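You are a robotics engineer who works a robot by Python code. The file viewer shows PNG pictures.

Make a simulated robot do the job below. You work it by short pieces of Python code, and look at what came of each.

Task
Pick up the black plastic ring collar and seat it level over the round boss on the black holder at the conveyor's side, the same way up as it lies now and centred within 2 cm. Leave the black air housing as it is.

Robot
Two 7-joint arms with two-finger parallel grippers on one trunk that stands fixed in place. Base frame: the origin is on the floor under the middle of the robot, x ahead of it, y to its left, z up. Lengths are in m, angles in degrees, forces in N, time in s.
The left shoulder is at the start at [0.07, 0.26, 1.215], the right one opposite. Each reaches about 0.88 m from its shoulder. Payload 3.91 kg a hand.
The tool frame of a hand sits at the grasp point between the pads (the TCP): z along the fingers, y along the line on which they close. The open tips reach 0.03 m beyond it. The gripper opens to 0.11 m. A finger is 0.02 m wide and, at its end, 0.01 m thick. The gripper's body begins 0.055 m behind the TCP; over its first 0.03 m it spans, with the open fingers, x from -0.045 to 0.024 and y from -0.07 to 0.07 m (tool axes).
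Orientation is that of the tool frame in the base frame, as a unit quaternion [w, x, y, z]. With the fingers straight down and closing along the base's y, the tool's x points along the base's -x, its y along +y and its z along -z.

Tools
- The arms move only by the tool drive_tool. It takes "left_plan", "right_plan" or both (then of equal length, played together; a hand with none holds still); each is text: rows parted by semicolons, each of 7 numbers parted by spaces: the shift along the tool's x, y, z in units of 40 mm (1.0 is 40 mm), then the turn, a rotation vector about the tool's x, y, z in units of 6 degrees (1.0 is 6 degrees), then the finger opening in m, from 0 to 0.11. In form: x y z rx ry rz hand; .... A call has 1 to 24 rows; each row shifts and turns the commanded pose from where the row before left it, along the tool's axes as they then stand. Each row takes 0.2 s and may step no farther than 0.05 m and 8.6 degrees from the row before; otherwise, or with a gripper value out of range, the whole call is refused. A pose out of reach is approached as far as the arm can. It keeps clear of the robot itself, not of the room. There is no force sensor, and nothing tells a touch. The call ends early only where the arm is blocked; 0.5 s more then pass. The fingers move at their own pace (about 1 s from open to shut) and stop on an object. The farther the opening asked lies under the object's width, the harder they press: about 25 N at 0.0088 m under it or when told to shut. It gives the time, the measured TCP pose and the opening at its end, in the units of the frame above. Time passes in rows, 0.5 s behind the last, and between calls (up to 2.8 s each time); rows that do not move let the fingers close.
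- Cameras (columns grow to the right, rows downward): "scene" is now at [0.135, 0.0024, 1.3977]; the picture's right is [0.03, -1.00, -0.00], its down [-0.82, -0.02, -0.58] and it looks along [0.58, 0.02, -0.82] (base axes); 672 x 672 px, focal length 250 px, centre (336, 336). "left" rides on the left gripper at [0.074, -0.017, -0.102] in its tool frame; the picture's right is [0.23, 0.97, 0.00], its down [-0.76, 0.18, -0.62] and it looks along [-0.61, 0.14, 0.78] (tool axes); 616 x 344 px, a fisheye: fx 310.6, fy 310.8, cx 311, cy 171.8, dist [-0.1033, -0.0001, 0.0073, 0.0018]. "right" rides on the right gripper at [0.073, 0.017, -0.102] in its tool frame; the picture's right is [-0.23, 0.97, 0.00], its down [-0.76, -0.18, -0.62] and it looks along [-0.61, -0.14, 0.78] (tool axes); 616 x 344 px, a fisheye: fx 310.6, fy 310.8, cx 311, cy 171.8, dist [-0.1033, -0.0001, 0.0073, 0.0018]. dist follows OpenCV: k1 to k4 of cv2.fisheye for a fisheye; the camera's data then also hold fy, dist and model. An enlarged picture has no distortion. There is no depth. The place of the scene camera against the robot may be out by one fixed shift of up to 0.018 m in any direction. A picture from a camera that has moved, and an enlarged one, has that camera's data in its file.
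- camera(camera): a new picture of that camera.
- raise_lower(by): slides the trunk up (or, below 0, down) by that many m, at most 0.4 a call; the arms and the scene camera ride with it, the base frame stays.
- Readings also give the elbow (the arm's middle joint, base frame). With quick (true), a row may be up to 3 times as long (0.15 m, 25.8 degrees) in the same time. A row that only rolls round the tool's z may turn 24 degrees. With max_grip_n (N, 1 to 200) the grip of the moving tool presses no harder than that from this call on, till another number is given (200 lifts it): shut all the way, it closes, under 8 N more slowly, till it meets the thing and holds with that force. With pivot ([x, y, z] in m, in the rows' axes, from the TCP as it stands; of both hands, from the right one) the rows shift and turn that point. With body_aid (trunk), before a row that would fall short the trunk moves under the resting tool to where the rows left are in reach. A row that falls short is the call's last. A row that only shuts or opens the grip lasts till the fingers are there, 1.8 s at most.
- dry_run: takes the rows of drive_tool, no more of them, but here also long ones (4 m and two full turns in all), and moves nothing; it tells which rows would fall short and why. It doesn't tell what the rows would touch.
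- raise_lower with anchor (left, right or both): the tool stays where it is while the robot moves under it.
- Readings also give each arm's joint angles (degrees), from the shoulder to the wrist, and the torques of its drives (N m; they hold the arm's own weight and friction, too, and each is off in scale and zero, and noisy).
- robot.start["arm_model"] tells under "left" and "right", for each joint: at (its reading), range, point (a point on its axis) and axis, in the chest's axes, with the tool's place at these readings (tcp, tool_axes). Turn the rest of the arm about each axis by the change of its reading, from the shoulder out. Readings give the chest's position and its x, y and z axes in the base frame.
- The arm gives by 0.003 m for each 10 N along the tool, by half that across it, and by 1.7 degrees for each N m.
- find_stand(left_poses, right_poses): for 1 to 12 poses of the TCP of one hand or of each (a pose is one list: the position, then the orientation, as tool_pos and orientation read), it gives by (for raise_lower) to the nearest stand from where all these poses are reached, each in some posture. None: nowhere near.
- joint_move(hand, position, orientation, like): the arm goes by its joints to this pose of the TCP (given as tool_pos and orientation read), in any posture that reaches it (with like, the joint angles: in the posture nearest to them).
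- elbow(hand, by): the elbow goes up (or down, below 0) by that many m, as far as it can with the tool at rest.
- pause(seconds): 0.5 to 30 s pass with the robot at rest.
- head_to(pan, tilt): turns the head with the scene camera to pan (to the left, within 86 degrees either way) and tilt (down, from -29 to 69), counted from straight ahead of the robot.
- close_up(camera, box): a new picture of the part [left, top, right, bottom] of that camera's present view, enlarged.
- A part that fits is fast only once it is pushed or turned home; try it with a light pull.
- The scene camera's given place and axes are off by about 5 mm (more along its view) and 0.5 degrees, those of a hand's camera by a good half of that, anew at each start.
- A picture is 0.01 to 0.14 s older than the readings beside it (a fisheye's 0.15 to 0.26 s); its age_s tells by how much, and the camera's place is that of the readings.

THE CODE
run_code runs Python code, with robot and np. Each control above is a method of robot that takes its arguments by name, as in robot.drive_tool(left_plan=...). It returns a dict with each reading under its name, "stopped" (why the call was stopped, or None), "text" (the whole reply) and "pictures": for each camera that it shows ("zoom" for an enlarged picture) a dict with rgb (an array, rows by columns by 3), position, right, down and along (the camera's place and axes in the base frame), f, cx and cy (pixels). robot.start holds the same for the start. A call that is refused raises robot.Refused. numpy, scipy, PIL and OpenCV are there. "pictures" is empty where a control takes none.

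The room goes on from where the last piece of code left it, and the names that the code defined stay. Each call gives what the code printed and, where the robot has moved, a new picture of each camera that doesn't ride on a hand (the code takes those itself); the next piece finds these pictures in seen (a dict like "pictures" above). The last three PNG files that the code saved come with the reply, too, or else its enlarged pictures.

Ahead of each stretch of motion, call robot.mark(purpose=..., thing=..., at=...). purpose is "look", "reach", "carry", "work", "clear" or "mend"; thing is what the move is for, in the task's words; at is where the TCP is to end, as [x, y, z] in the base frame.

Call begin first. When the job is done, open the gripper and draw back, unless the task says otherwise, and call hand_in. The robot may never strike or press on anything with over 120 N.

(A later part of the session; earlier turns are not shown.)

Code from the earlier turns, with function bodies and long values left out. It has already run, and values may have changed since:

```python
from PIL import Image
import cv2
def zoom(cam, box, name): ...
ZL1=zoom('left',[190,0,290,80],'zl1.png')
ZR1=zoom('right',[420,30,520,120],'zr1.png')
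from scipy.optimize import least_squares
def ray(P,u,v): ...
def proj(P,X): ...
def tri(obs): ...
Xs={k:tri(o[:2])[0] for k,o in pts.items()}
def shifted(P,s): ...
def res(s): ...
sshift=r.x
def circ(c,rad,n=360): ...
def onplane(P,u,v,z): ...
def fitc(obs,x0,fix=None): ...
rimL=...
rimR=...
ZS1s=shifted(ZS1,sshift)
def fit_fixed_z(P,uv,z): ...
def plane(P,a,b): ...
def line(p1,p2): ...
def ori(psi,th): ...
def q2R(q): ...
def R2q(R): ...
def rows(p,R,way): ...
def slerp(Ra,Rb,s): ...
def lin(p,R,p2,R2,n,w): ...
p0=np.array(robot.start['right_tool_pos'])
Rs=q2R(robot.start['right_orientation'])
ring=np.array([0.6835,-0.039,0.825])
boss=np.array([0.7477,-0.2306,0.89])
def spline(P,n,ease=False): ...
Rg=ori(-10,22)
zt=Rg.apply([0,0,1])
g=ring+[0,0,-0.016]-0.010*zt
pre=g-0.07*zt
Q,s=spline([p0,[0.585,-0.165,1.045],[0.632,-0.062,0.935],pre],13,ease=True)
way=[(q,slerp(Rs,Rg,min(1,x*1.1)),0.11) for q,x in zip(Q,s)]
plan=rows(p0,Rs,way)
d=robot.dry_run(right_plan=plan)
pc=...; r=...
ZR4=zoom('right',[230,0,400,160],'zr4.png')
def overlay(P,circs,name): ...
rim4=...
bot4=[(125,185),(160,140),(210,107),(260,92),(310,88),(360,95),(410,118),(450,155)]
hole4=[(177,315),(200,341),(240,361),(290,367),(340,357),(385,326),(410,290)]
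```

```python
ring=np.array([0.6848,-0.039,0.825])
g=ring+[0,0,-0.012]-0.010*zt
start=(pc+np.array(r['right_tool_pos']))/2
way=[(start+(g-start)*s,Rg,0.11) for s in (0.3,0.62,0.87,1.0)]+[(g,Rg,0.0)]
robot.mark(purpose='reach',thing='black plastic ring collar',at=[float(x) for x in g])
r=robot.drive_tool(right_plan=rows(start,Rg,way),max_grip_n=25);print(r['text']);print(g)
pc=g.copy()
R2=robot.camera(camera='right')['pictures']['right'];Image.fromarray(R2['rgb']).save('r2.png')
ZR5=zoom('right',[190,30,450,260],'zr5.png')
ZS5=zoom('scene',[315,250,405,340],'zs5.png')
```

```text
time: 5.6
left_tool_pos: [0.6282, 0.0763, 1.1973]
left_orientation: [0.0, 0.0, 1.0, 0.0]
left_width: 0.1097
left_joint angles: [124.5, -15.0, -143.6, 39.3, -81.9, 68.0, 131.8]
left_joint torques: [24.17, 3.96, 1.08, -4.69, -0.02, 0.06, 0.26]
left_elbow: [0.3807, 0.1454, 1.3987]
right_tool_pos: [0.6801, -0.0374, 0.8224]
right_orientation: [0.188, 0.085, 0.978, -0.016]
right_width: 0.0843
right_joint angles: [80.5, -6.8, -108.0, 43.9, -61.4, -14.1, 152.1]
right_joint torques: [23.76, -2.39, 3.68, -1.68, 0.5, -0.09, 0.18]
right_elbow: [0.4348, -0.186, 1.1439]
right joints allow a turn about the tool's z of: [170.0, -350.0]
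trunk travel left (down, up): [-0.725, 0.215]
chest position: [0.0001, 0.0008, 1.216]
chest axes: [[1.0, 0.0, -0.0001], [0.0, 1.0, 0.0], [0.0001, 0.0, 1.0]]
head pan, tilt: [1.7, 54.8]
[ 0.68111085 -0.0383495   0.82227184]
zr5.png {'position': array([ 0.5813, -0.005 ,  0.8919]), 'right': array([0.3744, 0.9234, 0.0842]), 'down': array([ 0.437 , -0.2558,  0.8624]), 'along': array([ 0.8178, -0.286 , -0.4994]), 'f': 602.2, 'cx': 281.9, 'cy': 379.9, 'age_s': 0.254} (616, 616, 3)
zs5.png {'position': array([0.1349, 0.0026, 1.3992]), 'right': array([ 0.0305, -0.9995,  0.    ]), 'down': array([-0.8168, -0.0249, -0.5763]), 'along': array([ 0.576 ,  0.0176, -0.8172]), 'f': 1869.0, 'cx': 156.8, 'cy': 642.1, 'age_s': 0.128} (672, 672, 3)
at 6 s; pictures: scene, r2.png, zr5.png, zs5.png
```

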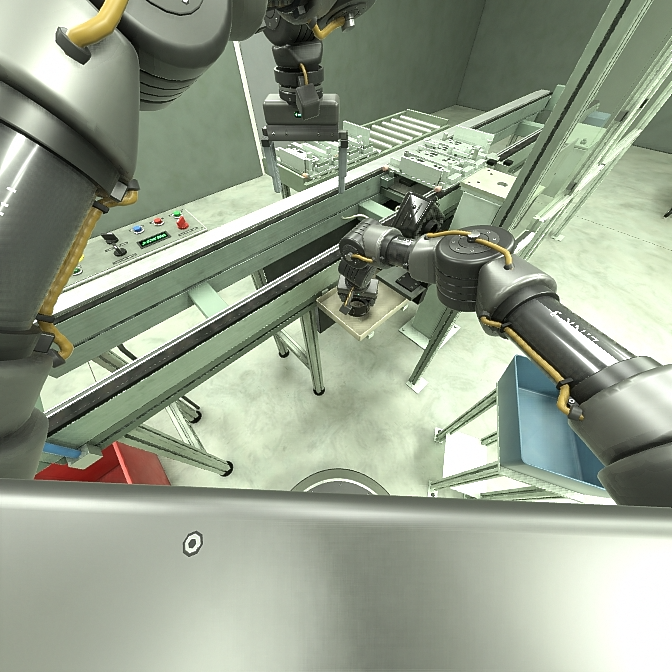

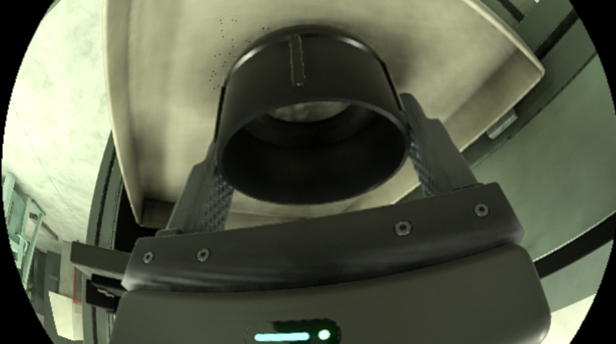

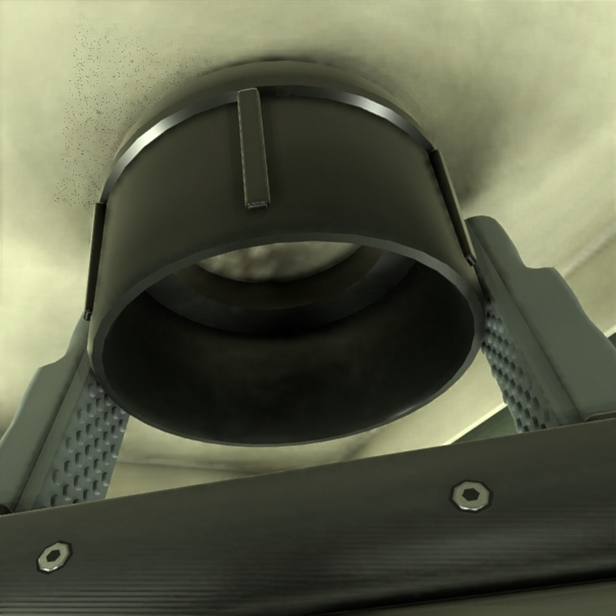

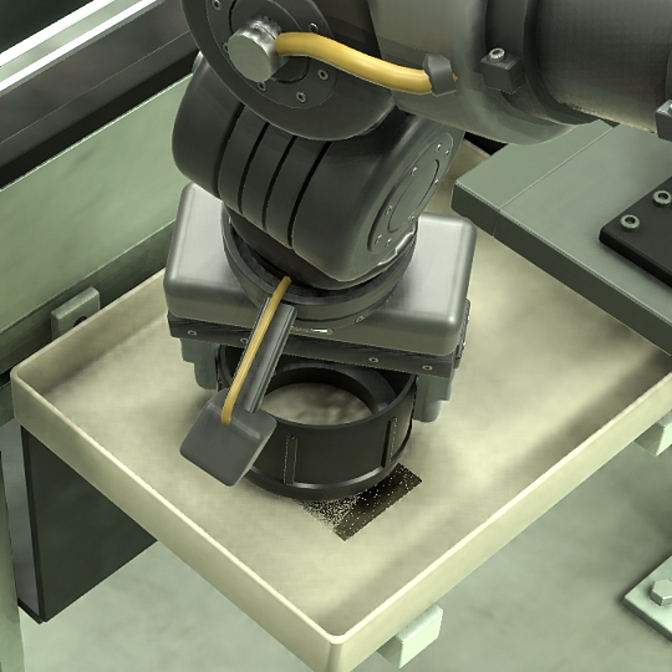

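```python
def fproj(P,X):
    d=np.atleast_2d(X)-P['position'];c=np.stack([d@P['right'],d@P['down'],d@P['along']],-1)
    rr=np.hypot(c[:,0],c[:,1]);th=np.arctan2(rr,c[:,2]);k=P['dist']
    td=th*(1+k[0]*th**2+k[1]*th**4+k[2]*th**6+k[3]*th**8)
    return np.stack([P['cx']+P['f']*td*c[:,0]/rr,P['cy']+P['fy']*td*c[:,1]/rr],-1)
rim5=[(92,352),(105,318),(150,278),(220,249),(300,234),(370,237),(430,256),(472,288),(485,320),(470,360),(420,404),(350,434),(260,445),(180,437),(120,405)]
bot5=[(130,125),(170,90),(220,68),(280,60),(340,66),(390,88),(420,115)]
for z in (0.823,0.825,0.827): print(z,fit_fixed_z(ZR5,rim5,z))
for z in (0.777,0.779,0.781): print(z,fit_fixed_z(ZR5,bot5,z))
im=np.ascontiguousarray(R2['rgb']).copy()
off=g-np.array([ring[0],ring[1],0.779])
for dd,col in [((-0.04,0.11,0.04),(255,0,0)),((-0.025,0.085,0.045),(255,255,0)),((-0.015,0.06,0.045),(0,255,255)),((0,0,0.035),(255,0,255))]:
    t=boss+dd+off;sh=g-t
    for u,v in fproj(R2,np.vstack([circ(boss+sh,0.04,40),circ(boss+sh+[0,0,0.017],0.022,30)]+[X+sh for X in Xs.values()])):
        cv2.circle(im,(int(u),int(v)),1,col,-1)
Image.fromarray(im).resize((1232,688)).save('sim.png')
```

```text
0.823 (array([ 0.69  , -0.0409,  0.0417]), np.float64(0.001))
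0.825 (array([ 0.6868, -0.0399,  0.0405]), np.float64(0.0009))
0.827 (array([ 0.6836, -0.0388,  0.0392]), np.float64(0.0009))
0.777 (array([ 0.6912, -0.041 ,  0.0437]), np.float64(0.0002))
0.779 (array([ 0.6893, -0.0403,  0.0429]), np.float64(0.0002))
0.781 (array([ 0.6874, -0.0397,  0.0422]), np.float64(0.0002))
at 6 s; pictures: sim.png
```

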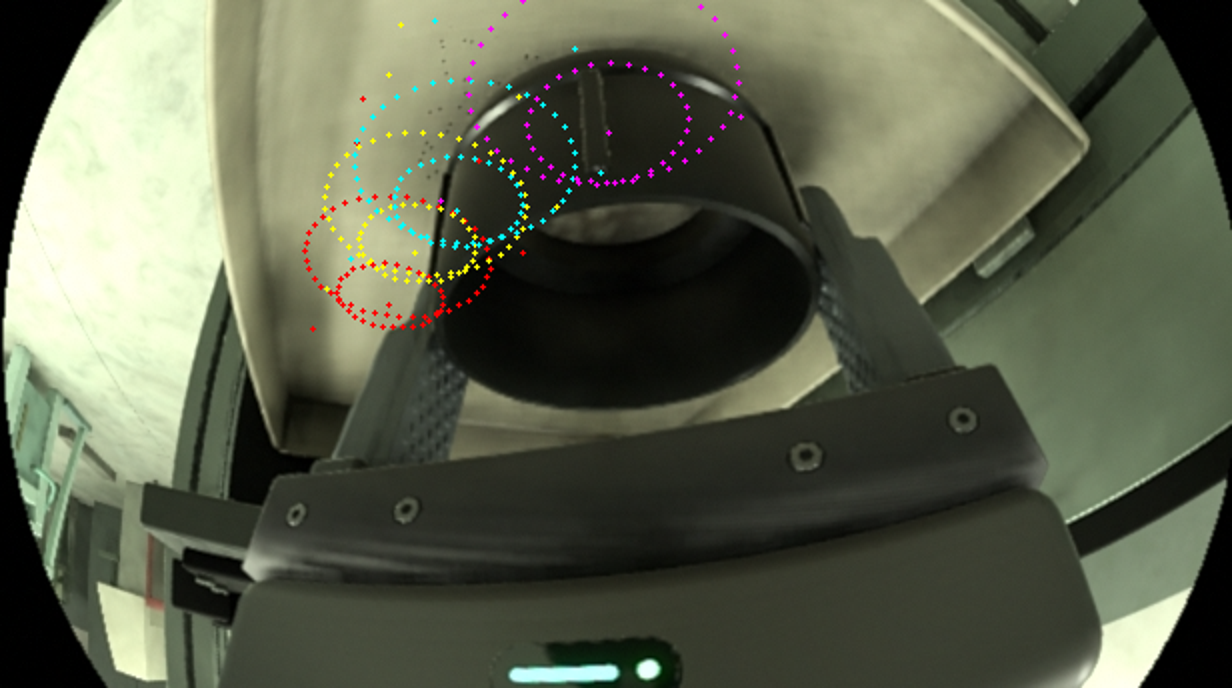

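```python
stop=boss+np.array([-0.030,0.090,0.047])+off
print(stop)
Q,s=spline([g,g+[-0.002,-0.001,0.04],g+[-0.004,-0.018,0.10],g+[0.008,-0.058,0.145],stop],9,ease=True)
print(Q.round(3))
plan=rows(pc,Rg,[(q,Rg,0.0) for q in Q])
d=robot.dry_run(right_plan=plan);print(d['text'])
if 'every row is in reach' in d['text']:
    robot.mark(purpose='carry',thing='black plastic ring collar',at=[float(x) for x in boss+off])
    r=robot.drive_tool(right_plan=plan);print(r['text'])
    pc=stop.copy()
    R3=robot.camera(camera='right')['pictures']['right'];Image.fromarray(R3['rgb']).save('r3.png')
    ZR6=zoom('right',[140,0,320,180],'zr6.png')
    ZR6b=zoom('right',[190,30,450,260],'zr6b.png')
```

```text
[ 0.71401085 -0.1399495   0.98027184]
[[ 0.68  -0.038  0.84 ]
 [ 0.679 -0.039  0.862]
 [ 0.678 -0.044  0.888]
 [ 0.677 -0.053  0.915]
 [ 0.679 -0.067  0.939]
 [ 0.685 -0.086  0.96 ]
 [ 0.694 -0.106  0.972]
 [ 0.705 -0.125  0.978]
 [ 0.714 -0.14   0.98 ]]
every row is in reach
time: 8.0
left_tool_pos: [0.6282, 0.0764, 1.1973]
left_orientation: [0.0, 0.0, 1.0, 0.0]
left_width: 0.1097
left_joint angles: [124.3, -14.9, -143.1, 39.3, -82.3, 67.4, 131.7]
left_joint torques: [23.57, 3.57, 0.82, -4.63, -0.01, 0.05, 0.23]
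left_elbow: [0.3839, 0.1441, 1.4034]
right_tool_pos: [0.7137, -0.14, 0.9802]
right_orientation: [0.188, 0.085, 0.978, -0.016]
right_width: 0.0843
right_joint angles: [95.0, 8.2, -99.4, 57.0, -74.0, -9.8, 148.6]
right_joint torques: [25.47, -1.44, 5.21, -1.91, 0.54, -0.38, 0.32]
right_elbow: [0.4481, -0.2837, 1.244]
right joints allow a turn about the tool's z of: [30.0, -350.0]
trunk travel left (down, up): [-0.725, 0.215]
chest position: [0.0003, 0.0001, 1.2171]
chest axes: [[1.0, 0.0, -0.0002], [0.0, 1.0, -0.0001], [0.0002, 0.0001, 1.0]]
head pan, tilt: [1.7, 54.8]
zr6.png {'position': array([ 0.6129, -0.1066,  1.049 ]), 'right': array([0.3755, 0.9227, 0.0871]), 'down': array([ 0.4375, -0.2594,  0.861 ]), 'along': array([ 0.817 , -0.2851, -0.5011]), 'f': 752.4, 'cx': 590.4, 'cy': 592.9, 'age_s': 0.239} (616, 616, 3)
zr6b.png {'position': array([ 0.6129, -0.1066,  1.049 ]), 'right': array([0.3755, 0.9227, 0.0871]), 'down': array([ 0.4375, -0.2594,  0.861 ]), 'along': array([ 0.817 , -0.2851, -0.5011]), 'f': 602.2, 'cx': 281.9, 'cy': 379.9, 'age_s': 0.239} (616, 616, 3)
at 8 s; pictures: scene, r3.png, zr6.png, zr6b.png
```

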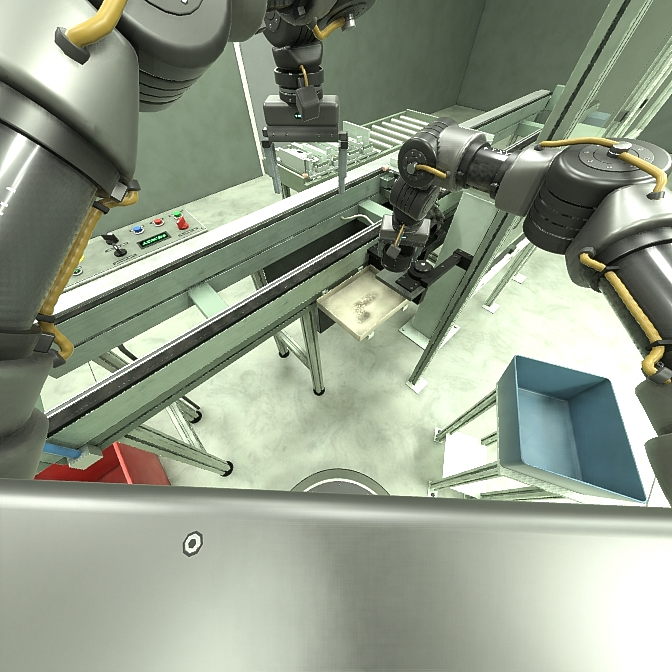

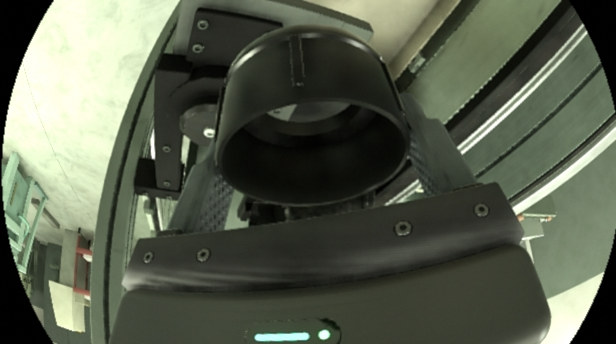

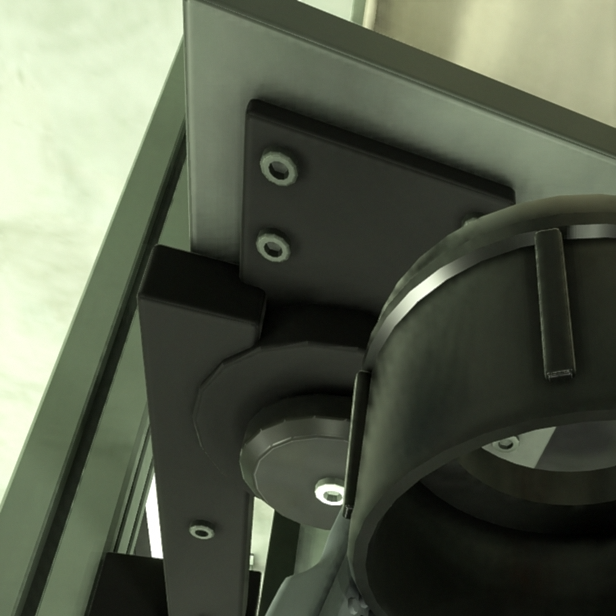

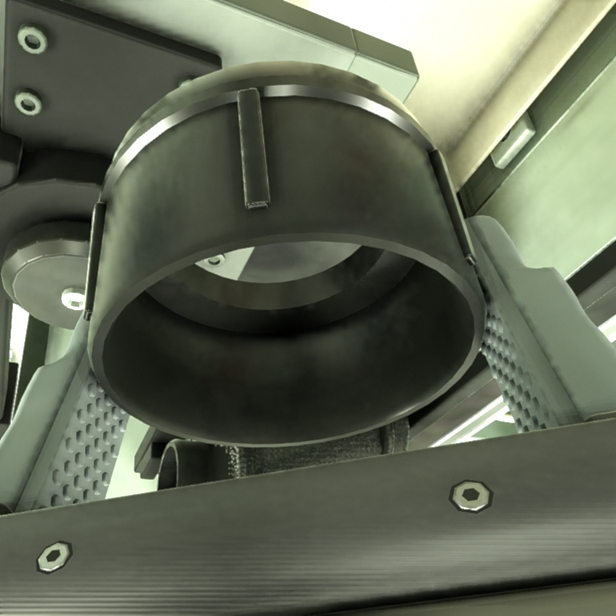

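```python
ob6={'boss':(330,493),'bar':(201,533),'s1':(278,169),'s2':(272,248),'s5':(506,443)}
for k,uv in ob6.items(): print(k,proj(ZR6,Xs[k]).round(1),uv, onplane(ZR6,*uv,Xs[k][2]).round(4),Xs[k].round(4))
rr=least_squares(lambda s:np.concatenate([proj(shifted(ZR6,s),Xs[k])[0]-np.array(uv) for k,uv in ob6.items()]),np.zeros(3));print(rr.x,rr.fun.round(1))
s6=rr.x
P=shifted(ZR6b,s6)
for z in (0.979,0.981,0.983,0.985): print(z,fit_fixed_z(P,rim5,z))
for z in (0.933,0.935,0.937,0.939): print(z,fit_fixed_z(P,bot5,z))
ZL7=zoom('left',[50,10,190,140],'zl7.png')
ZS7=zoom('scene',[372,228,448,304],'zs7.png')
```

```text
boss [[324.9 492.8]] (330, 493) [ 0.7485 -0.2295  0.9099] [ 0.7477 -0.2306  0.9099]
bar [[194.  533.2]] (201, 533) [ 0.7623 -0.2952  0.8928] [ 0.7613 -0.2972  0.8928]
s1 [[264.5 160.1]] (278, 169) [ 0.6819 -0.1935  0.8787] [ 0.6792 -0.1948  0.8787]
s2 [[261.2 242.2]] (272, 248) [ 0.6965 -0.2083  0.8786] [ 0.6942 -0.2095  0.8786]
s5 [[504.3 439. ]] (506, 443) [ 0.7947 -0.1957  0.8686] [ 0.7927 -0.1953  0.8686]
[-0.00357309  0.00059267  0.00242644] [ 2.1  0.5  1.3  0.1 -2.6  0.5 -0.8  0.8  1.4 -2.6]
0.979 (array([ 0.7231, -0.1435,  0.0436]), np.float64(0.0009))
0.981 (array([ 0.7199, -0.1424,  0.0424]), np.float64(0.0009))
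0.983 (array([ 0.7168, -0.1414,  0.0412]), np.float64(0.0008))
0.985 (array([ 0.7136, -0.1403,  0.04  ]), np.float64(0.0008))
0.933 (array([ 0.7223, -0.1428,  0.045 ]), np.float64(0.0002))
0.935 (array([ 0.7204, -0.1422,  0.0443]), np.float64(0.0002))
0.937 (array([ 0.7185, -0.1416,  0.0435]), np.float64(0.0002))
0.939 (array([ 0.7166, -0.1409,  0.0427]), np.float64(0.0002))
zl7.png {'position': array([0.5544, 0.0591, 1.2997]), 'right': array([-2.277e-01,  9.738e-01,  6.000e-04]), 'down': array([0.762 , 0.1778, 0.6227]), 'along': array([ 0.6062,  0.1423, -0.7824]), 'f': 476.3, 'cx': 815.9, 'cy': 586.9, 'age_s': 0.185} (616, 616, 3)
zs7.png {'position': array([0.135 , 0.0026, 1.4005]), 'right': array([ 3.050e-02, -9.995e-01,  1.000e-04]), 'down': array([-0.8169, -0.025 , -0.5762]), 'along': array([ 0.576 ,  0.0175, -0.8173]), 'f': 2213.3, 'cx': -318.3, 'cy': 954.9, 'age_s': 0.112} (672, 672, 3)
at 8 s; pictures: zl7.png, zs7.png
```

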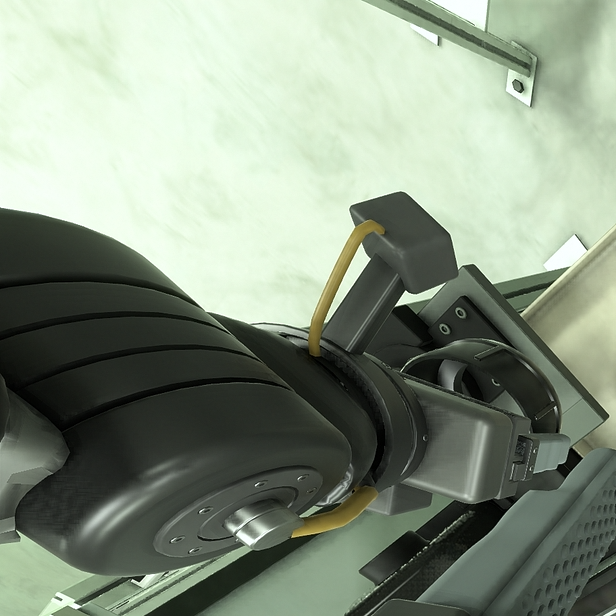

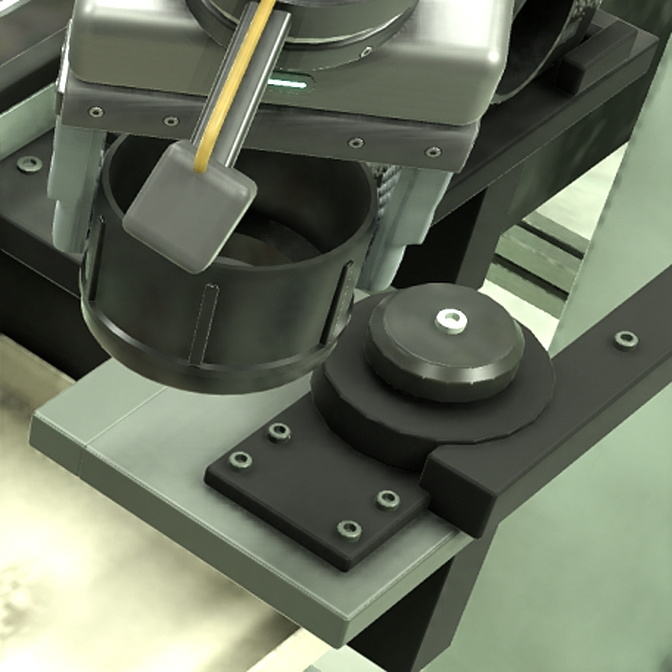

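```python
hov=stop+np.array([0.0297,-0.0892,-0.022])
Q,s=spline([stop,stop+[0.016,-0.048,-0.002],stop+[0.027,-0.081,-0.010],hov],5,ease=True)
print(Q.round(4))
robot.mark(purpose='carry',thing='black plastic ring collar',at=[float(x) for x in hov-[0,0,0.025]])
r=robot.drive_tool(right_plan=rows(pc,Rg,[(q,Rg,0.0) for q in Q]));print(r['text'])
pc=hov.copy()
R4=robot.camera(camera='right')['pictures']['right'];Image.fromarray(R4['rgb']).save('r4.png')
ZR8=zoom('right',[200,0,420,200],'zr8.png')
ZS8=zoom('scene',[394,236,450,292],'zs8.png')
ZL8=zoom('left',[65,30,165,120],'zl8.png')
```

```text
[[ 0.7192 -0.1556  0.9795]
 [ 0.7263 -0.1767  0.9786]
 [ 0.734  -0.1998  0.9778]
 [ 0.7406 -0.2198  0.9713]
 [ 0.7437 -0.2291  0.9583]]
time: 9.6
left_tool_pos: [0.6283, 0.0763, 1.1973]
left_orientation: [0.0, 0.0, 1.0, 0.0]
left_width: 0.1097
left_joint angles: [124.4, -14.9, -143.3, 39.3, -82.1, 67.6, 131.7]
left_joint torques: [23.16, 3.83, 0.61, -4.16, 0.03, 0.08, 0.19]
left_elbow: [0.3839, 0.1441, 1.4034]
right_tool_pos: [0.7454, -0.2292, 0.9576]
right_orientation: [0.188, 0.085, 0.978, -0.016]
right_width: 0.0843
right_joint angles: [93.5, 14.4, -103.5, 50.4, -67.3, -5.2, 136.9]
right_joint torques: [26.62, -2.53, 4.79, -2.5, 0.55, -0.26, 0.23]
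right_elbow: [0.4449, -0.3252, 1.2342]
right joints allow a turn about the tool's z of: [250.0, -330.0]
trunk travel left (down, up): [-0.725, 0.215]
chest position: [0.0003, -0.0001, 1.2166]
chest axes: [[1.0, 0.0, -0.0002], [0.0, 1.0, 0.0], [0.0002, 0.0, 1.0]]
head pan, tilt: [1.7, 54.8]
zr8.png {'position': array([ 0.6445, -0.1943,  1.0274]), 'right': array([0.3764, 0.9226, 0.0838]), 'down': array([ 0.4384, -0.2572,  0.8612]), 'along': array([ 0.8161, -0.2875, -0.5013]), 'f': 692.3, 'cx': 311.1, 'cy': 515.3, 'age_s': 0.239} (616, 616, 3)
zs8.png {'position': array([0.135 , 0.0025, 1.4001]), 'right': array([ 0.0305, -0.9995,  0.    ]), 'down': array([-0.8169, -0.0249, -0.5763]), 'along': array([ 0.576 ,  0.0176, -0.8173]), 'f': 3003.8, 'cx': -696.0, 'cy': 1200.0, 'age_s': 0.113} (672, 672, 3)
zl8.png {'position': array([0.5544, 0.059 , 1.2997]), 'right': array([-2.277e-01,  9.737e-01,  7.000e-04]), 'down': array([0.7619, 0.1778, 0.6228]), 'along': array([ 0.6063,  0.1423, -0.7824]), 'f': 722.9, 'cx': 999.3, 'cy': 663.6, 'age_s': 0.186} (616, 616, 3)
at 10 s; pictures: scene, zr8.png, zs8.png, zl8.png
```

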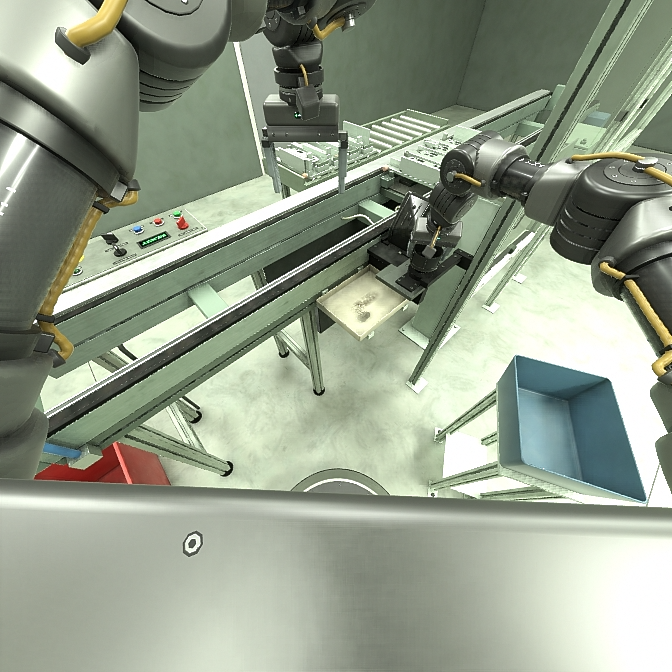

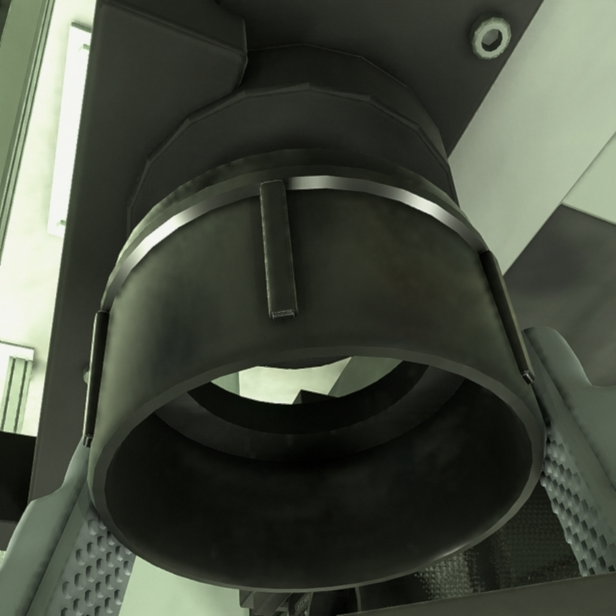

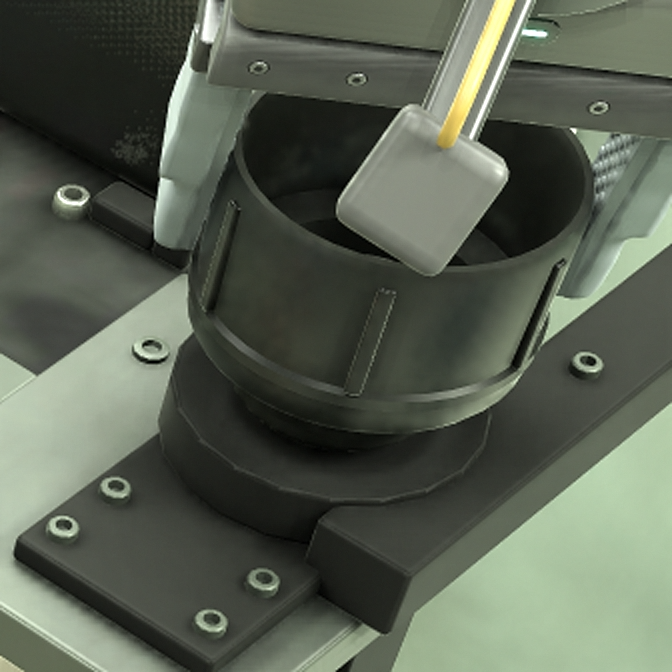

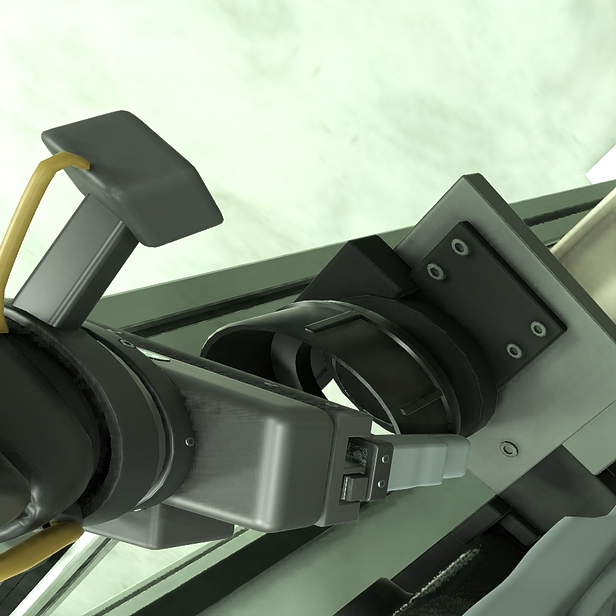

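```python
def reg(P,ob,w=200):
    rr=least_squares(lambda s:np.concatenate([proj(shifted(P,s),Xs[k])[0]-np.array(uv) for k,uv in ob.items()]+[w*(s@ray(P,300,300)[1]-sref@ray(P,300,300)[1])*np.ones(1)*10]),np.zeros(3))
    print(rr.x.round(4),rr.fun.round(1));return shifted(P,rr.x)
sref=sshift;S8=reg(ZS8,{'s1':(211,620),'s2':(263,578),'s3':(115,486),'s5':(151,349),'bar':(587,361)})
sref=np.zeros(3);L8=reg(ZL8,{'s1':(459,247),'s2':(435,272),'s3':(514,351),'s5':(509,449)})
R8=reg(ZR8,{'s3':(491,37)})
A=tri([(S8,387,292),(L8,307,329)]);B=tri([(S8,235,203),(L8,403,412)]);print(A,B)
A3=tri([(S8,387,292),(L8,307,329),(R8,282,315)]);B3=tri([(S8,235,203),(L8,403,412),(R8,529,378)]);C3=tri([(S8,562,263),(R8,88,441)]);print(A3,B3,C3)
rimS8=[(235,152),(245,185),(275,220),(320,247),(375,266),(460,273),(520,260),(565,237),(592,200),(594,165),(580,135)]
rimL8=[(201,351),(210,334),(235,326),(270,333),(300,348),(330,378)]
rimR8=[(92,485),(105,440),(150,397),(220,364),(300,348),(380,346),(450,361),(510,392),(543,435),(537,480),(490,530),(410,572),(300,591),(200,583),(125,545)]
print(fitc([(S8,rimS8),(L8,rimL8)],[0.748,-0.23,0.96,0.042]))
print(fitc([(S8,rimS8),(L8,rimL8),(R8,rimR8)],[0.748,-0.23,0.96,0.042]))
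for z in (0.958,0.96,0.962): print(z,fit_fixed_z(S8,rimS8,z),fit_fixed_z(R8,rimR8,z))
flS8=[(159,415),(165,435),(185,458),(233,488),(298,504),(372,504),(437,485),(477,450),(491,415),(173,360)]
flR8=[(130,210),(148,160),(188,118),(243,91),(305,84),(368,98),(420,133),(450,180)]
for z in (0.888,0.89,0.892): print('fl',z,fit_fixed_z(S8,flS8,z),fit_fixed_z(R8,flR8,z))
```

```text
[ 0.0004  0.008  -0.0048] [ 3.3 -0.7  2.4  0.   0.7  1.5 -5.2 -0.3 -1.7 -0.6  0.1]
[ 0.0002 -0.      0.0001] [-0.1  0.2 -0.  -0.1 -0.   0.1  0.2 -0.3  0. ]
[-0.0018 -0.0008 -0.0013] [ 0.  0. -0.]
(array([ 0.70514989, -0.21914908,  0.95675379]), [np.float64(1.0), np.float64(1.0)]) (array([ 0.73608012, -0.18881366,  0.9565304 ]), [np.float64(0.3), np.float64(0.3)])
(array([ 0.70474844, -0.21864751,  0.95704144]), [np.float64(0.8), np.float64(1.3), np.float64(0.5)]) (array([ 0.73636026, -0.18916281,  0.9556614 ]), [np.float64(0.5), np.float64(0.6), np.float64(0.7)]) (array([ 0.72071919, -0.26219344,  0.95215756]), [np.float64(0.7), np.float64(0.7)])
(array([ 0.75331064, -0.23355491,  0.95761505,  0.04231942]), array([  0.4,   1.6,   2.6,   2.5,   2.3,   0.8,  -0.9,  -1.4,  -1.6,
        -1.2,  -1. ,   2.5,   3.7,   3. ,   0.2,  -3. , -10.5]))
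(array([ 0.75199443, -0.23270922,  0.95704719,  0.04177729]), array([ -0.1,   0.6,   1.1,   0.8,   0.5,  -0.6,  -1.7,  -1.4,  -0.6,
         0.5,   1.2,   3.2,   3.9,   2.6,  -0.7,  -4.3, -12. ,  -0.4,
         0.5,   1.1,   1.5,   1.5,   1.9,   1.7,   1.7,   2.1,   1.4,
        -0.6,  -0.8,  -1.7,  -1. ,  -1.6]))
0.958 (array([ 0.7518, -0.2317,  0.0423]), np.float64(0.0012)) (array([ 0.7493, -0.2308,  0.0413]), np.float64(0.0008))
0.96 (array([ 0.749 , -0.2306,  0.0421]), np.float64(0.0012)) (array([ 0.7462, -0.2298,  0.0401]), np.float64(0.0007))
0.962 (array([ 0.7462, -0.2295,  0.0419]), np.float64(0.0012)) (array([ 0.743 , -0.2287,  0.0389]), np.float64(0.0007))
fl 0.888 (array([ 0.7491, -0.2284,  0.0409]), np.float64(0.0034)) (array([ 0.7489, -0.2303,  0.0385]), np.float64(0.0002))
fl 0.89 (array([ 0.7467, -0.2275,  0.0407]), np.float64(0.0033)) (array([ 0.7473, -0.2298,  0.038 ]), np.float64(0.0002))
fl 0.892 (array([ 0.7443, -0.2265,  0.0405]), np.float64(0.0033)) (array([ 0.7458, -0.2293,  0.0374]), np.float64(0.0002))
at 10 s; pictures: none, as the robot has not moved
```

```python
seat=hov+np.array([0,0,-0.0265])
way=[(hov+(seat-hov)*s,Rg,0.0) for s in (0.22,0.45,0.68,0.87,1.0)]
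robot.mark(purpose='carry',thing='black plastic ring collar',at=[float(x) for x in seat])
r=robot.drive_tool(right_plan=rows(pc,Rg,way));print(r['text']);print(seat)
pc=seat.copy()
ZR9=zoom('right',[200,0,420,200],'zr9.png')
ZS9=zoom('scene',[394,236,450,292],'zs9.png')
ZL9=zoom('left',[65,30,165,120],'zl9.png')
```

```text
time: 11.0
left_tool_pos: [0.6277, 0.0764, 1.1975]
left_orientation: [0.0, 0.0, 1.0, 0.0]
left_width: 0.1097
left_joint angles: [124.4, -14.9, -143.1, 39.4, -82.3, 67.5, 131.7]
left_joint torques: [23.39, 3.68, 0.65, -4.65, -0.02, 0.13, 0.17]
left_elbow: [0.3839, 0.1441, 1.4034]
right_tool_pos: [0.7448, -0.2292, 0.9365]
right_orientation: [0.188, 0.085, 0.978, -0.016]
right_width: 0.0843
right_joint angles: [91.3, 14.1, -103.6, 49.1, -65.5, -6.1, 136.1]
right_joint torques: [20.76, -2.39, 4.29, -1.12, 0.2, 0.67, 0.21]
right_elbow: [0.4444, -0.3265, 1.2161]
right joints allow a turn about the tool's z of: [260.0, -330.0]
trunk travel left (down, up): [-0.725, 0.215]
chest position: [0.0001, 0.0001, 1.2167]
chest axes: [[1.0, 0.0, 0.0001], [0.0, 1.0, -0.0001], [-0.0001, 0.0001, 1.0]]
head pan, tilt: [1.7, 54.8]
[ 0.74371085 -0.2291495   0.93177184]
zr9.png {'position': array([ 0.6433, -0.1954,  1.0059]), 'right': array([0.3763, 0.9226, 0.0847]), 'down': array([ 0.4377, -0.2576,  0.8614]), 'along': array([ 0.8166, -0.2871, -0.5008]), 'f': 692.3, 'cx': 311.1, 'cy': 515.3, 'age_s': 0.24} (616, 616, 3)
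zs9.png {'position': array([0.1347, 0.0027, 1.4002]), 'right': array([ 3.050e-02, -9.995e-01,  1.000e-04]), 'down': array([-0.8167, -0.025 , -0.5765]), 'along': array([ 0.5762,  0.0175, -0.8171]), 'f': 3003.8, 'cx': -696.0, 'cy': 1200.0, 'age_s': 0.113} (672, 672, 3)
zl9.png {'position': array([0.5538, 0.0592, 1.2999]), 'right': array([-2.277e-01,  9.738e-01,  5.000e-04]), 'down': array([0.7619, 0.1778, 0.6228]), 'along': array([ 0.6064,  0.1422, -0.7823]), 'f': 722.9, 'cx': 999.3, 'cy': 663.6, 'age_s': 0.187} (616, 616, 3)
at 11 s; pictures: scene, zr9.png, zs9.png, zl9.png
```

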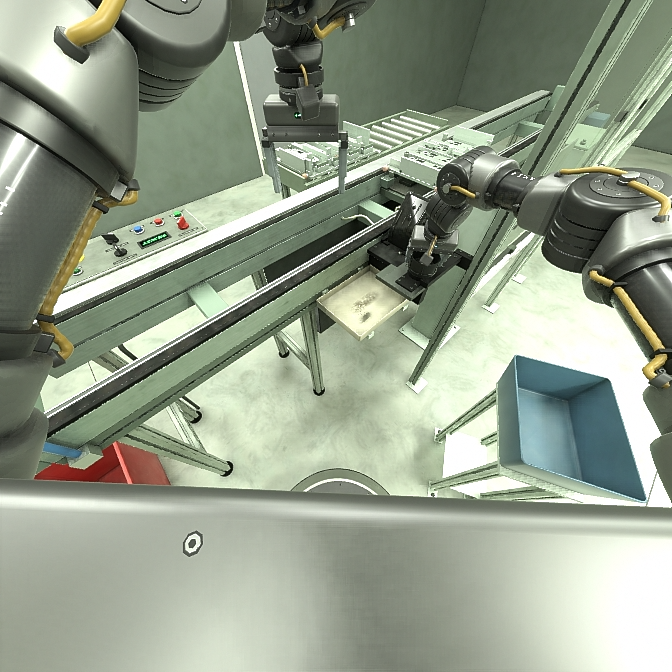

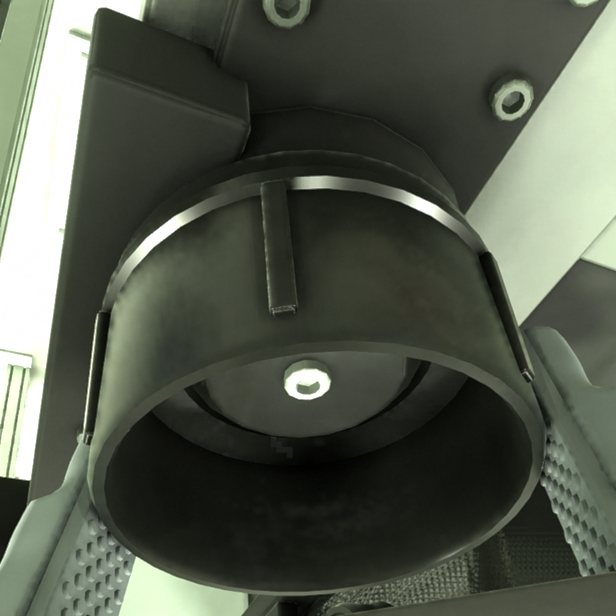

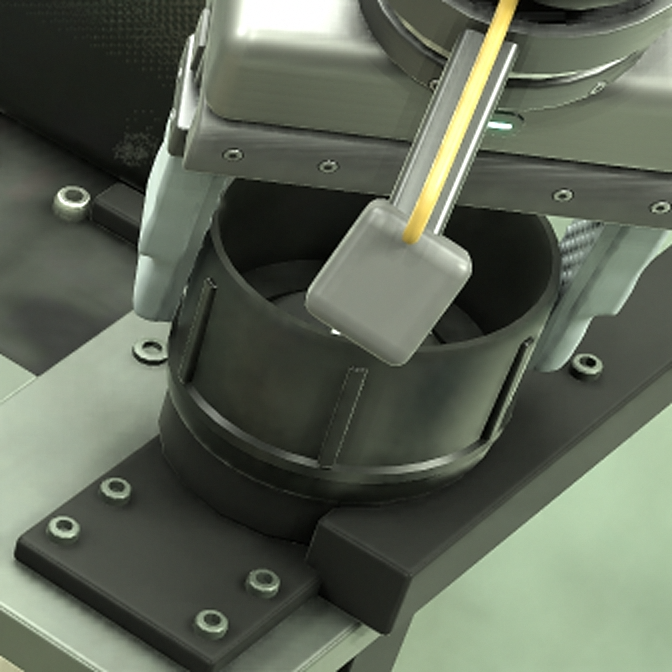

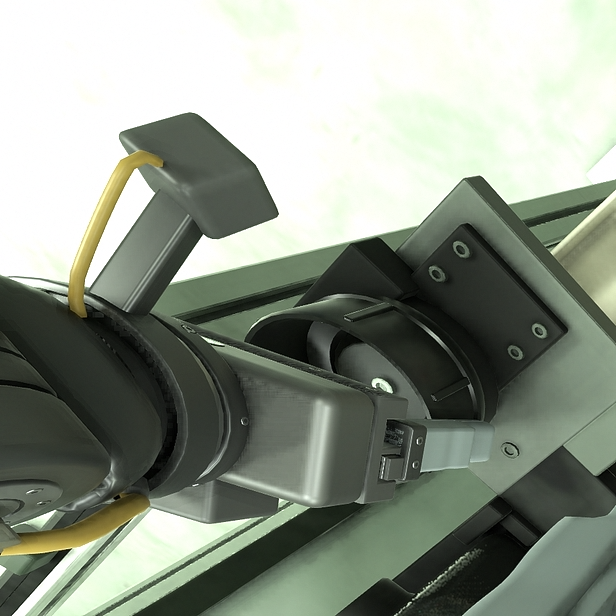

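```python
vR=[(148,160),(188,118),(243,91),(305,84),(368,98),(420,133)]
vS=[(185,458),(233,488),(298,504),(372,504),(437,485)]
for P,v in ((R8,vR),(S8,vS)):
    print([np.degrees(np.arctan2(*(onplane(P,*uv,0.89)-boss)[[1,0]])).round(0) for uv in v])
for a,b in (((368,98),(233,488)),((305,84),(298,504)),((243,91),(372,504)),((188,118),(437,485))):
    print(tri([(R8,*a),(S8,*b)]))
sref=sshift;S9=reg(ZS9,{'s1':(211,620),'s2':(263,578),'s3':(115,486),'s5':(151,349),'bar':(587,361)})
sref=np.zeros(3);L9=reg(ZL9,{'s1':(461,249),'s2':(436,274),'s3':(515,353),'s5':(510,451),'boss':(382,387)})
R9=reg(ZR9,{'s3':(512,99),'s2':(286,6),'boss':(307,383)})
print(tri([(S9,358,370),(L9,347,318),(R9,284,310)]),tri([(S9,212,281),(L9,434,397),(R9,529,378)]))
print('on tray',tri([(ZS1s,287,400),(ZL1,355,179),(ZR4,279,223)]))
print('tray floor (label corners)',tri([(ZS1s,373,567),(ZL1,305,66)]),tri([(ZS1s,500,468),(ZL1,187,165)]))
a=robot.close_up(camera='scene',box=[402,262,438,288])['pictures']['zoom'];Image.fromarray(cv2.convertScaleAbs(a['rgb'],alpha=2.2)).save('a.png')
a=robot.close_up(camera='right',box=[230,0,400,90])['pictures']['zoom'];Image.fromarray(cv2.convertScaleAbs(a['rgb'],alpha=2.2)).save('b.png')
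a=robot.close_up(camera='left',box=[100,55,145,100])['pictures']['zoom'];Image.fromarray(cv2.convertScaleAbs(a['rgb'],alpha=2.2)).save('c.png')
```

```text
[np.float64(-153.0), np.float64(-172.0), np.float64(170.0), np.float64(153.0), np.float64(134.0), np.float64(114.0)]
[np.float64(121.0), np.float64(139.0), np.float64(160.0), np.float64(-174.0), np.float64(-146.0)]
(array([ 0.72527206, -0.20432713,  0.88087645]), [np.float64(1.4), np.float64(1.4)])
(array([ 0.71356542, -0.21567885,  0.88690027]), [np.float64(2.9), np.float64(2.9)])
(array([ 0.70523705, -0.22768101,  0.89497868]), [np.float64(5.1), np.float64(5.1)])
(array([ 0.70115309, -0.23816535,  0.90412124]), [np.float64(6.5), np.float64(6.5)])
[ 0.0003  0.0079 -0.0049] [ 3.4 -0.8  2.4 -0.   0.8  1.5 -5.2 -0.2 -1.8 -0.5  0.2]
[-0.0003 -0.0005  0.0002] [-0.7  0.7  0.4  0.3  0.2  0.2  0.3 -0.6 -0.2 -0.7  0.1]
[-0.0027  0.0005  0.0008] [ 1.1  2.3 -0.7 -3.8 -0.2  3.  -4.9]
(array([ 0.70454521, -0.21838944,  0.9346241 ]), [np.float64(0.5), np.float64(0.6), np.float64(0.2)]) (array([ 0.73541928, -0.18861947,  0.93458728]), [np.float64(0.2), np.float64(0.1), np.float64(0.2)])
on tray (array([ 0.64056966, -0.02754442,  0.82354454]), [np.float64(0.8), np.float64(0.6), np.float64(0.6)])
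tray floor (label corners) (array([ 0.62211977, -0.05241272,  0.77960203]), [np.float64(0.6), np.float64(0.6)]) (array([ 0.65647738, -0.08692177,  0.77976832]), [np.float64(0.8), np.float64(0.8)])
at 11 s; pictures: a.png, b.png, c.png
```

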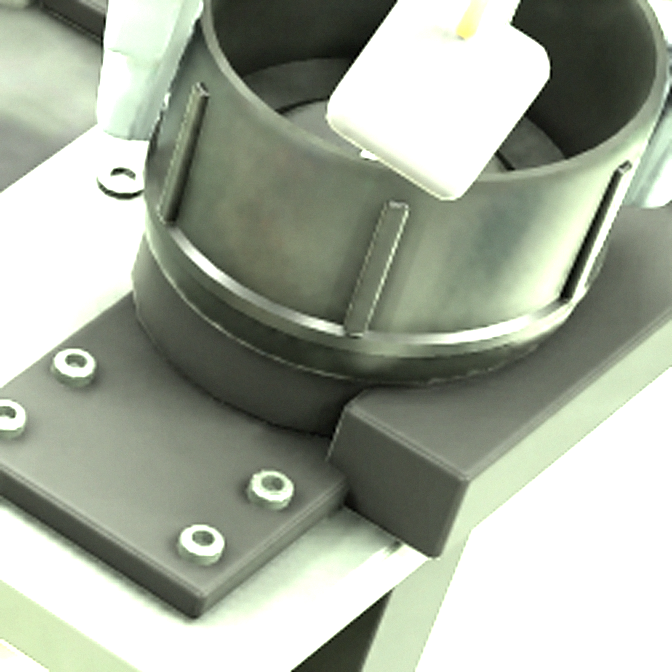

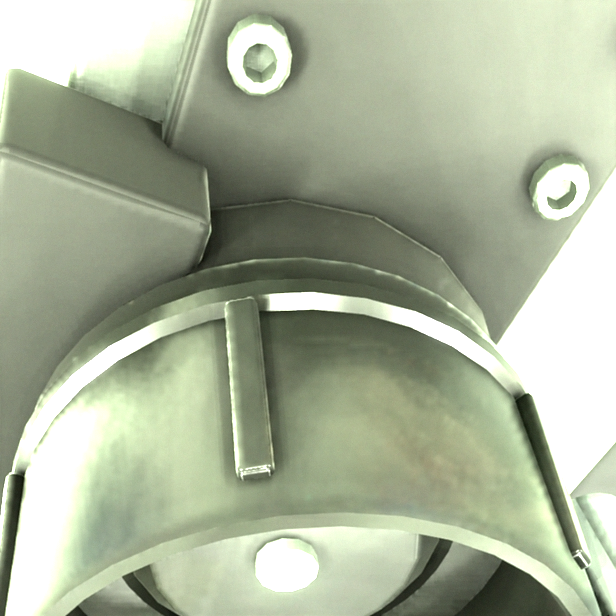

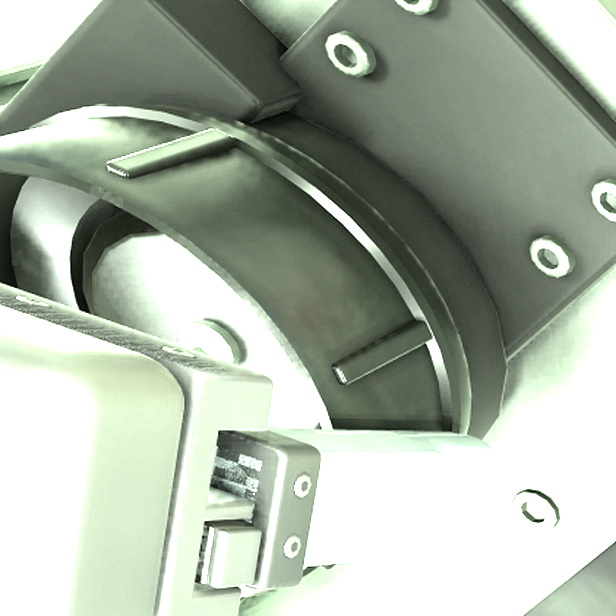

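```python
rel=pc+np.array([0,0,0.0035])
end=rel-0.11*zt+np.array([-0.025,0,0.02])
Q,s=spline([rel,rel-0.05*zt+[0,0,0.005],end],5,ease=True)
way=[(rel,Rg,0.0),(rel,Rg,0.11)]+[(q,Rg,0.11) for q in Q]
plan=rows(pc,Rg,way)
d=robot.dry_run(right_plan=plan);print(d['text'])
if 'every row is in reach' in d['text']:
    robot.mark(purpose='clear',thing='black plastic ring collar',at=[float(x) for x in end])
    r=robot.drive_tool(right_plan=plan);print(r['text']);pc=end.copy()
    ZRa=zoom('right',[220,0,400,170],'zra.png')
    ZSa=zoom('scene',[310,180,480,350],'zsa.png')
    ZLa=zoom('left',[65,30,165,120],'zla.png')
```

```text
every row is in reach
time: 13.2
left_tool_pos: [0.6279, 0.0761, 1.1977]
left_orientation: [0.0, 0.0, 1.0, 0.0]
left_width: 0.1097
left_joint angles: [124.9, -15.3, -144.9, 39.4, -81.3, 69.4, 132.0]
left_joint torques: [22.55, 4.35, 2.02, -5.09, -0.09, -0.06, 0.14]
left_elbow: [0.3818, 0.1468, 1.3992]
right_tool_pos: [0.6785, -0.2211, 1.0568]
right_orientation: [0.191, 0.085, 0.978, -0.016]
right_width: 0.11
right_joint angles: [107.8, 21.9, -105.5, 77.7, -75.7, -2.1, 155.5]
right_joint torques: [22.05, -2.65, 6.41, -2.68, 0.43, -0.17, 0.18]
right_elbow: [0.4179, -0.3745, 1.3166]
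right joints allow a turn about the tool's z of: [20.0, -340.0]
trunk travel left (down, up): [-0.725, 0.215]
chest position: [-0.0, -0.0, 1.2123]
chest axes: [[1.0, 0.0, -0.0003], [0.0, 1.0, 0.0002], [0.0003, -0.0002, 1.0]]
head pan, tilt: [1.7, 54.8]
zra.png {'position': array([ 0.5764, -0.1887,  1.1261]), 'right': array([0.3769, 0.9223, 0.0855]), 'down': array([ 0.4348, -0.2576,  0.863 ]), 'along': array([ 0.818 , -0.288 , -0.4981]), 'f': 868.6, 'cx': 311.5, 'cy': 604.4, 'age_s': 0.258} (616, 616, 3)
zsa.png {'position': array([0.1351, 0.0023, 1.396 ]), 'right': array([ 3.050e-02, -9.995e-01, -2.000e-04]), 'down': array([-0.8169, -0.0248, -0.5762]), 'along': array([ 0.5759,  0.0178, -0.8173]), 'f': 989.5, 'cx': 102.8, 'cy': 616.7, 'age_s': 0.131} (672, 672, 3)
zla.png {'position': array([0.5541, 0.0588, 1.3   ]), 'right': array([-0.2277,  0.9737,  0.001 ]), 'down': array([0.7621, 0.1776, 0.6227]), 'along': array([ 0.6061,  0.1426, -0.7825]), 'f': 722.9, 'cx': 999.3, 'cy': 663.6, 'age_s': 0.171} (616, 616, 3)
at 13 s; pictures: scene, zra.png, zsa.png, zla.png
```

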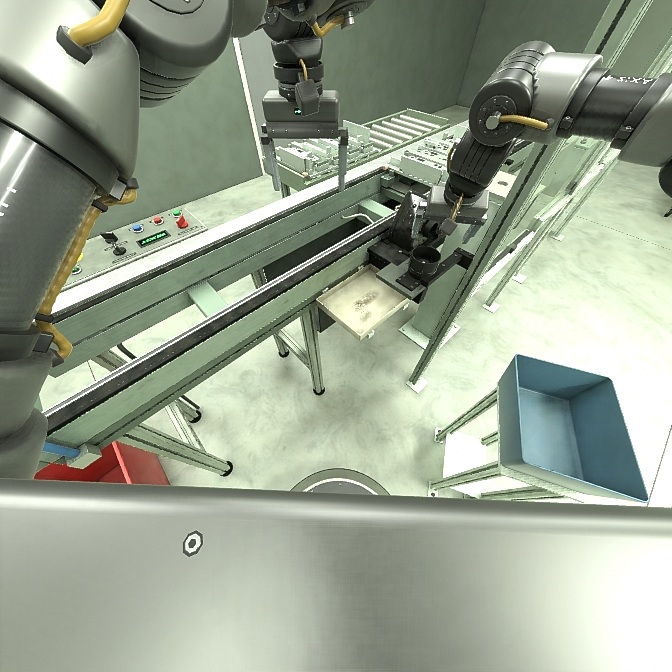

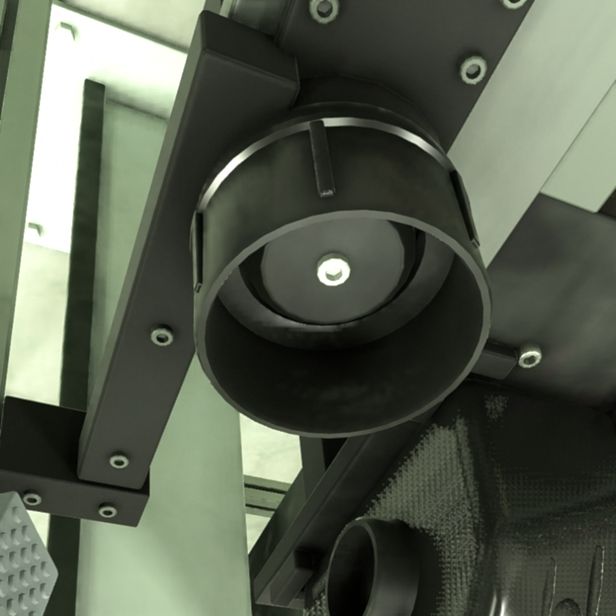

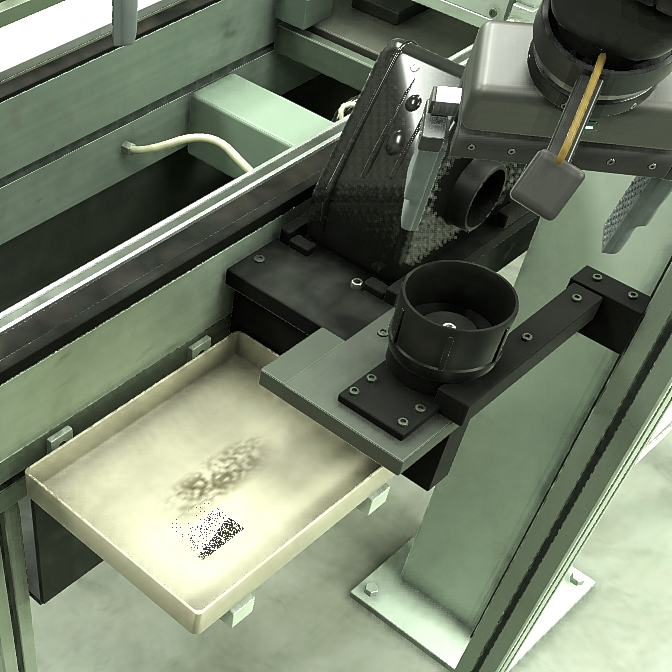

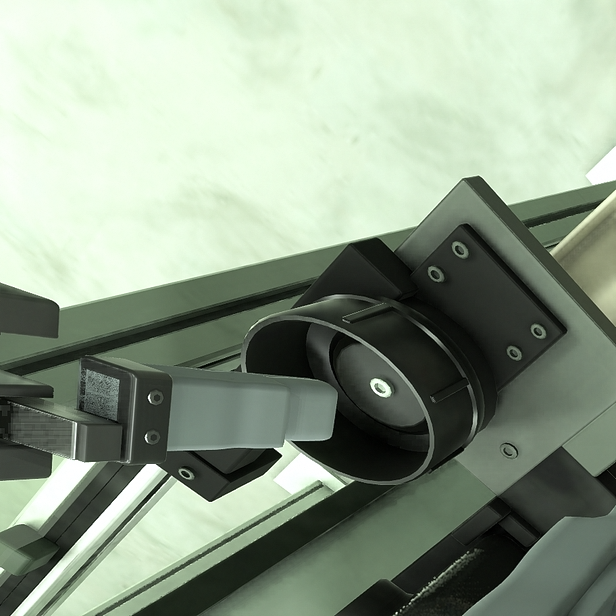

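```python
sref=np.zeros(3)
La=reg(ZLa,{'s1':(459,250),'s2':(435,274),'s3':(514,353),'s5':(509,451),'boss':(380,388)})
Ra=reg(ZRa,{'s3':(473,69),'s2':(324,9),'boss':(333,271),'bar':(161,336)},w=20)
rimRa=[(195,335),(205,293),(240,251),(290,222),(350,210),(410,217),(460,244),(487,285),(490,330),(470,375),(420,415),(340,437),(270,427),(220,392)]
rimLa=[(242,358),(252,328),(280,315),(320,319),(370,344),(412,385),(434,435),(428,468),(395,484),(350,478),(305,454)]
def res(p):
    n=np.array([p[4],p[5],1.]);n/=np.linalg.norm(n);c=p[:3];out=[]
    for P,uv in ((Ra,rimRa),(La,rimLa)):
        for u,v in uv:
            o,d=ray(P,u,v);X=o+d*((c-o)@n)/(d@n);out.append((np.linalg.norm(X-c)-p[3])*1000)
    return out
f=least_squares(res,[0.748,-0.23,0.94,0.042,0,0]);print(f.x.round(4),np.abs(f.fun).max())
print('offset mm',np.linalg.norm(f.x[:2]-boss[:2])*1000,'tilt deg',np.degrees(np.hypot(*f.x[4:])))
```

```text
[-0.0006  0.0001 -0.0005] [-0.2  0.1 -0.1  0.6 -0.1  0.6  0.1 -0.1  0.2 -1.2  0.1]
[-0.0013  0.0015  0.0001] [-1.   0.6 -0.6 -1.7 -0.1 -0.3  2.1  1.8 -0.2]
[ 0.7477 -0.2302  0.9392  0.0418  0.0031 -0.0191] 0.4835619522607498
offset mm 0.3966245772934763 tilt deg 1.1060538467876146
at 13 s; pictures: none, as the robot has not moved
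```

Request:
hand_in()

```text
Handed in.
```

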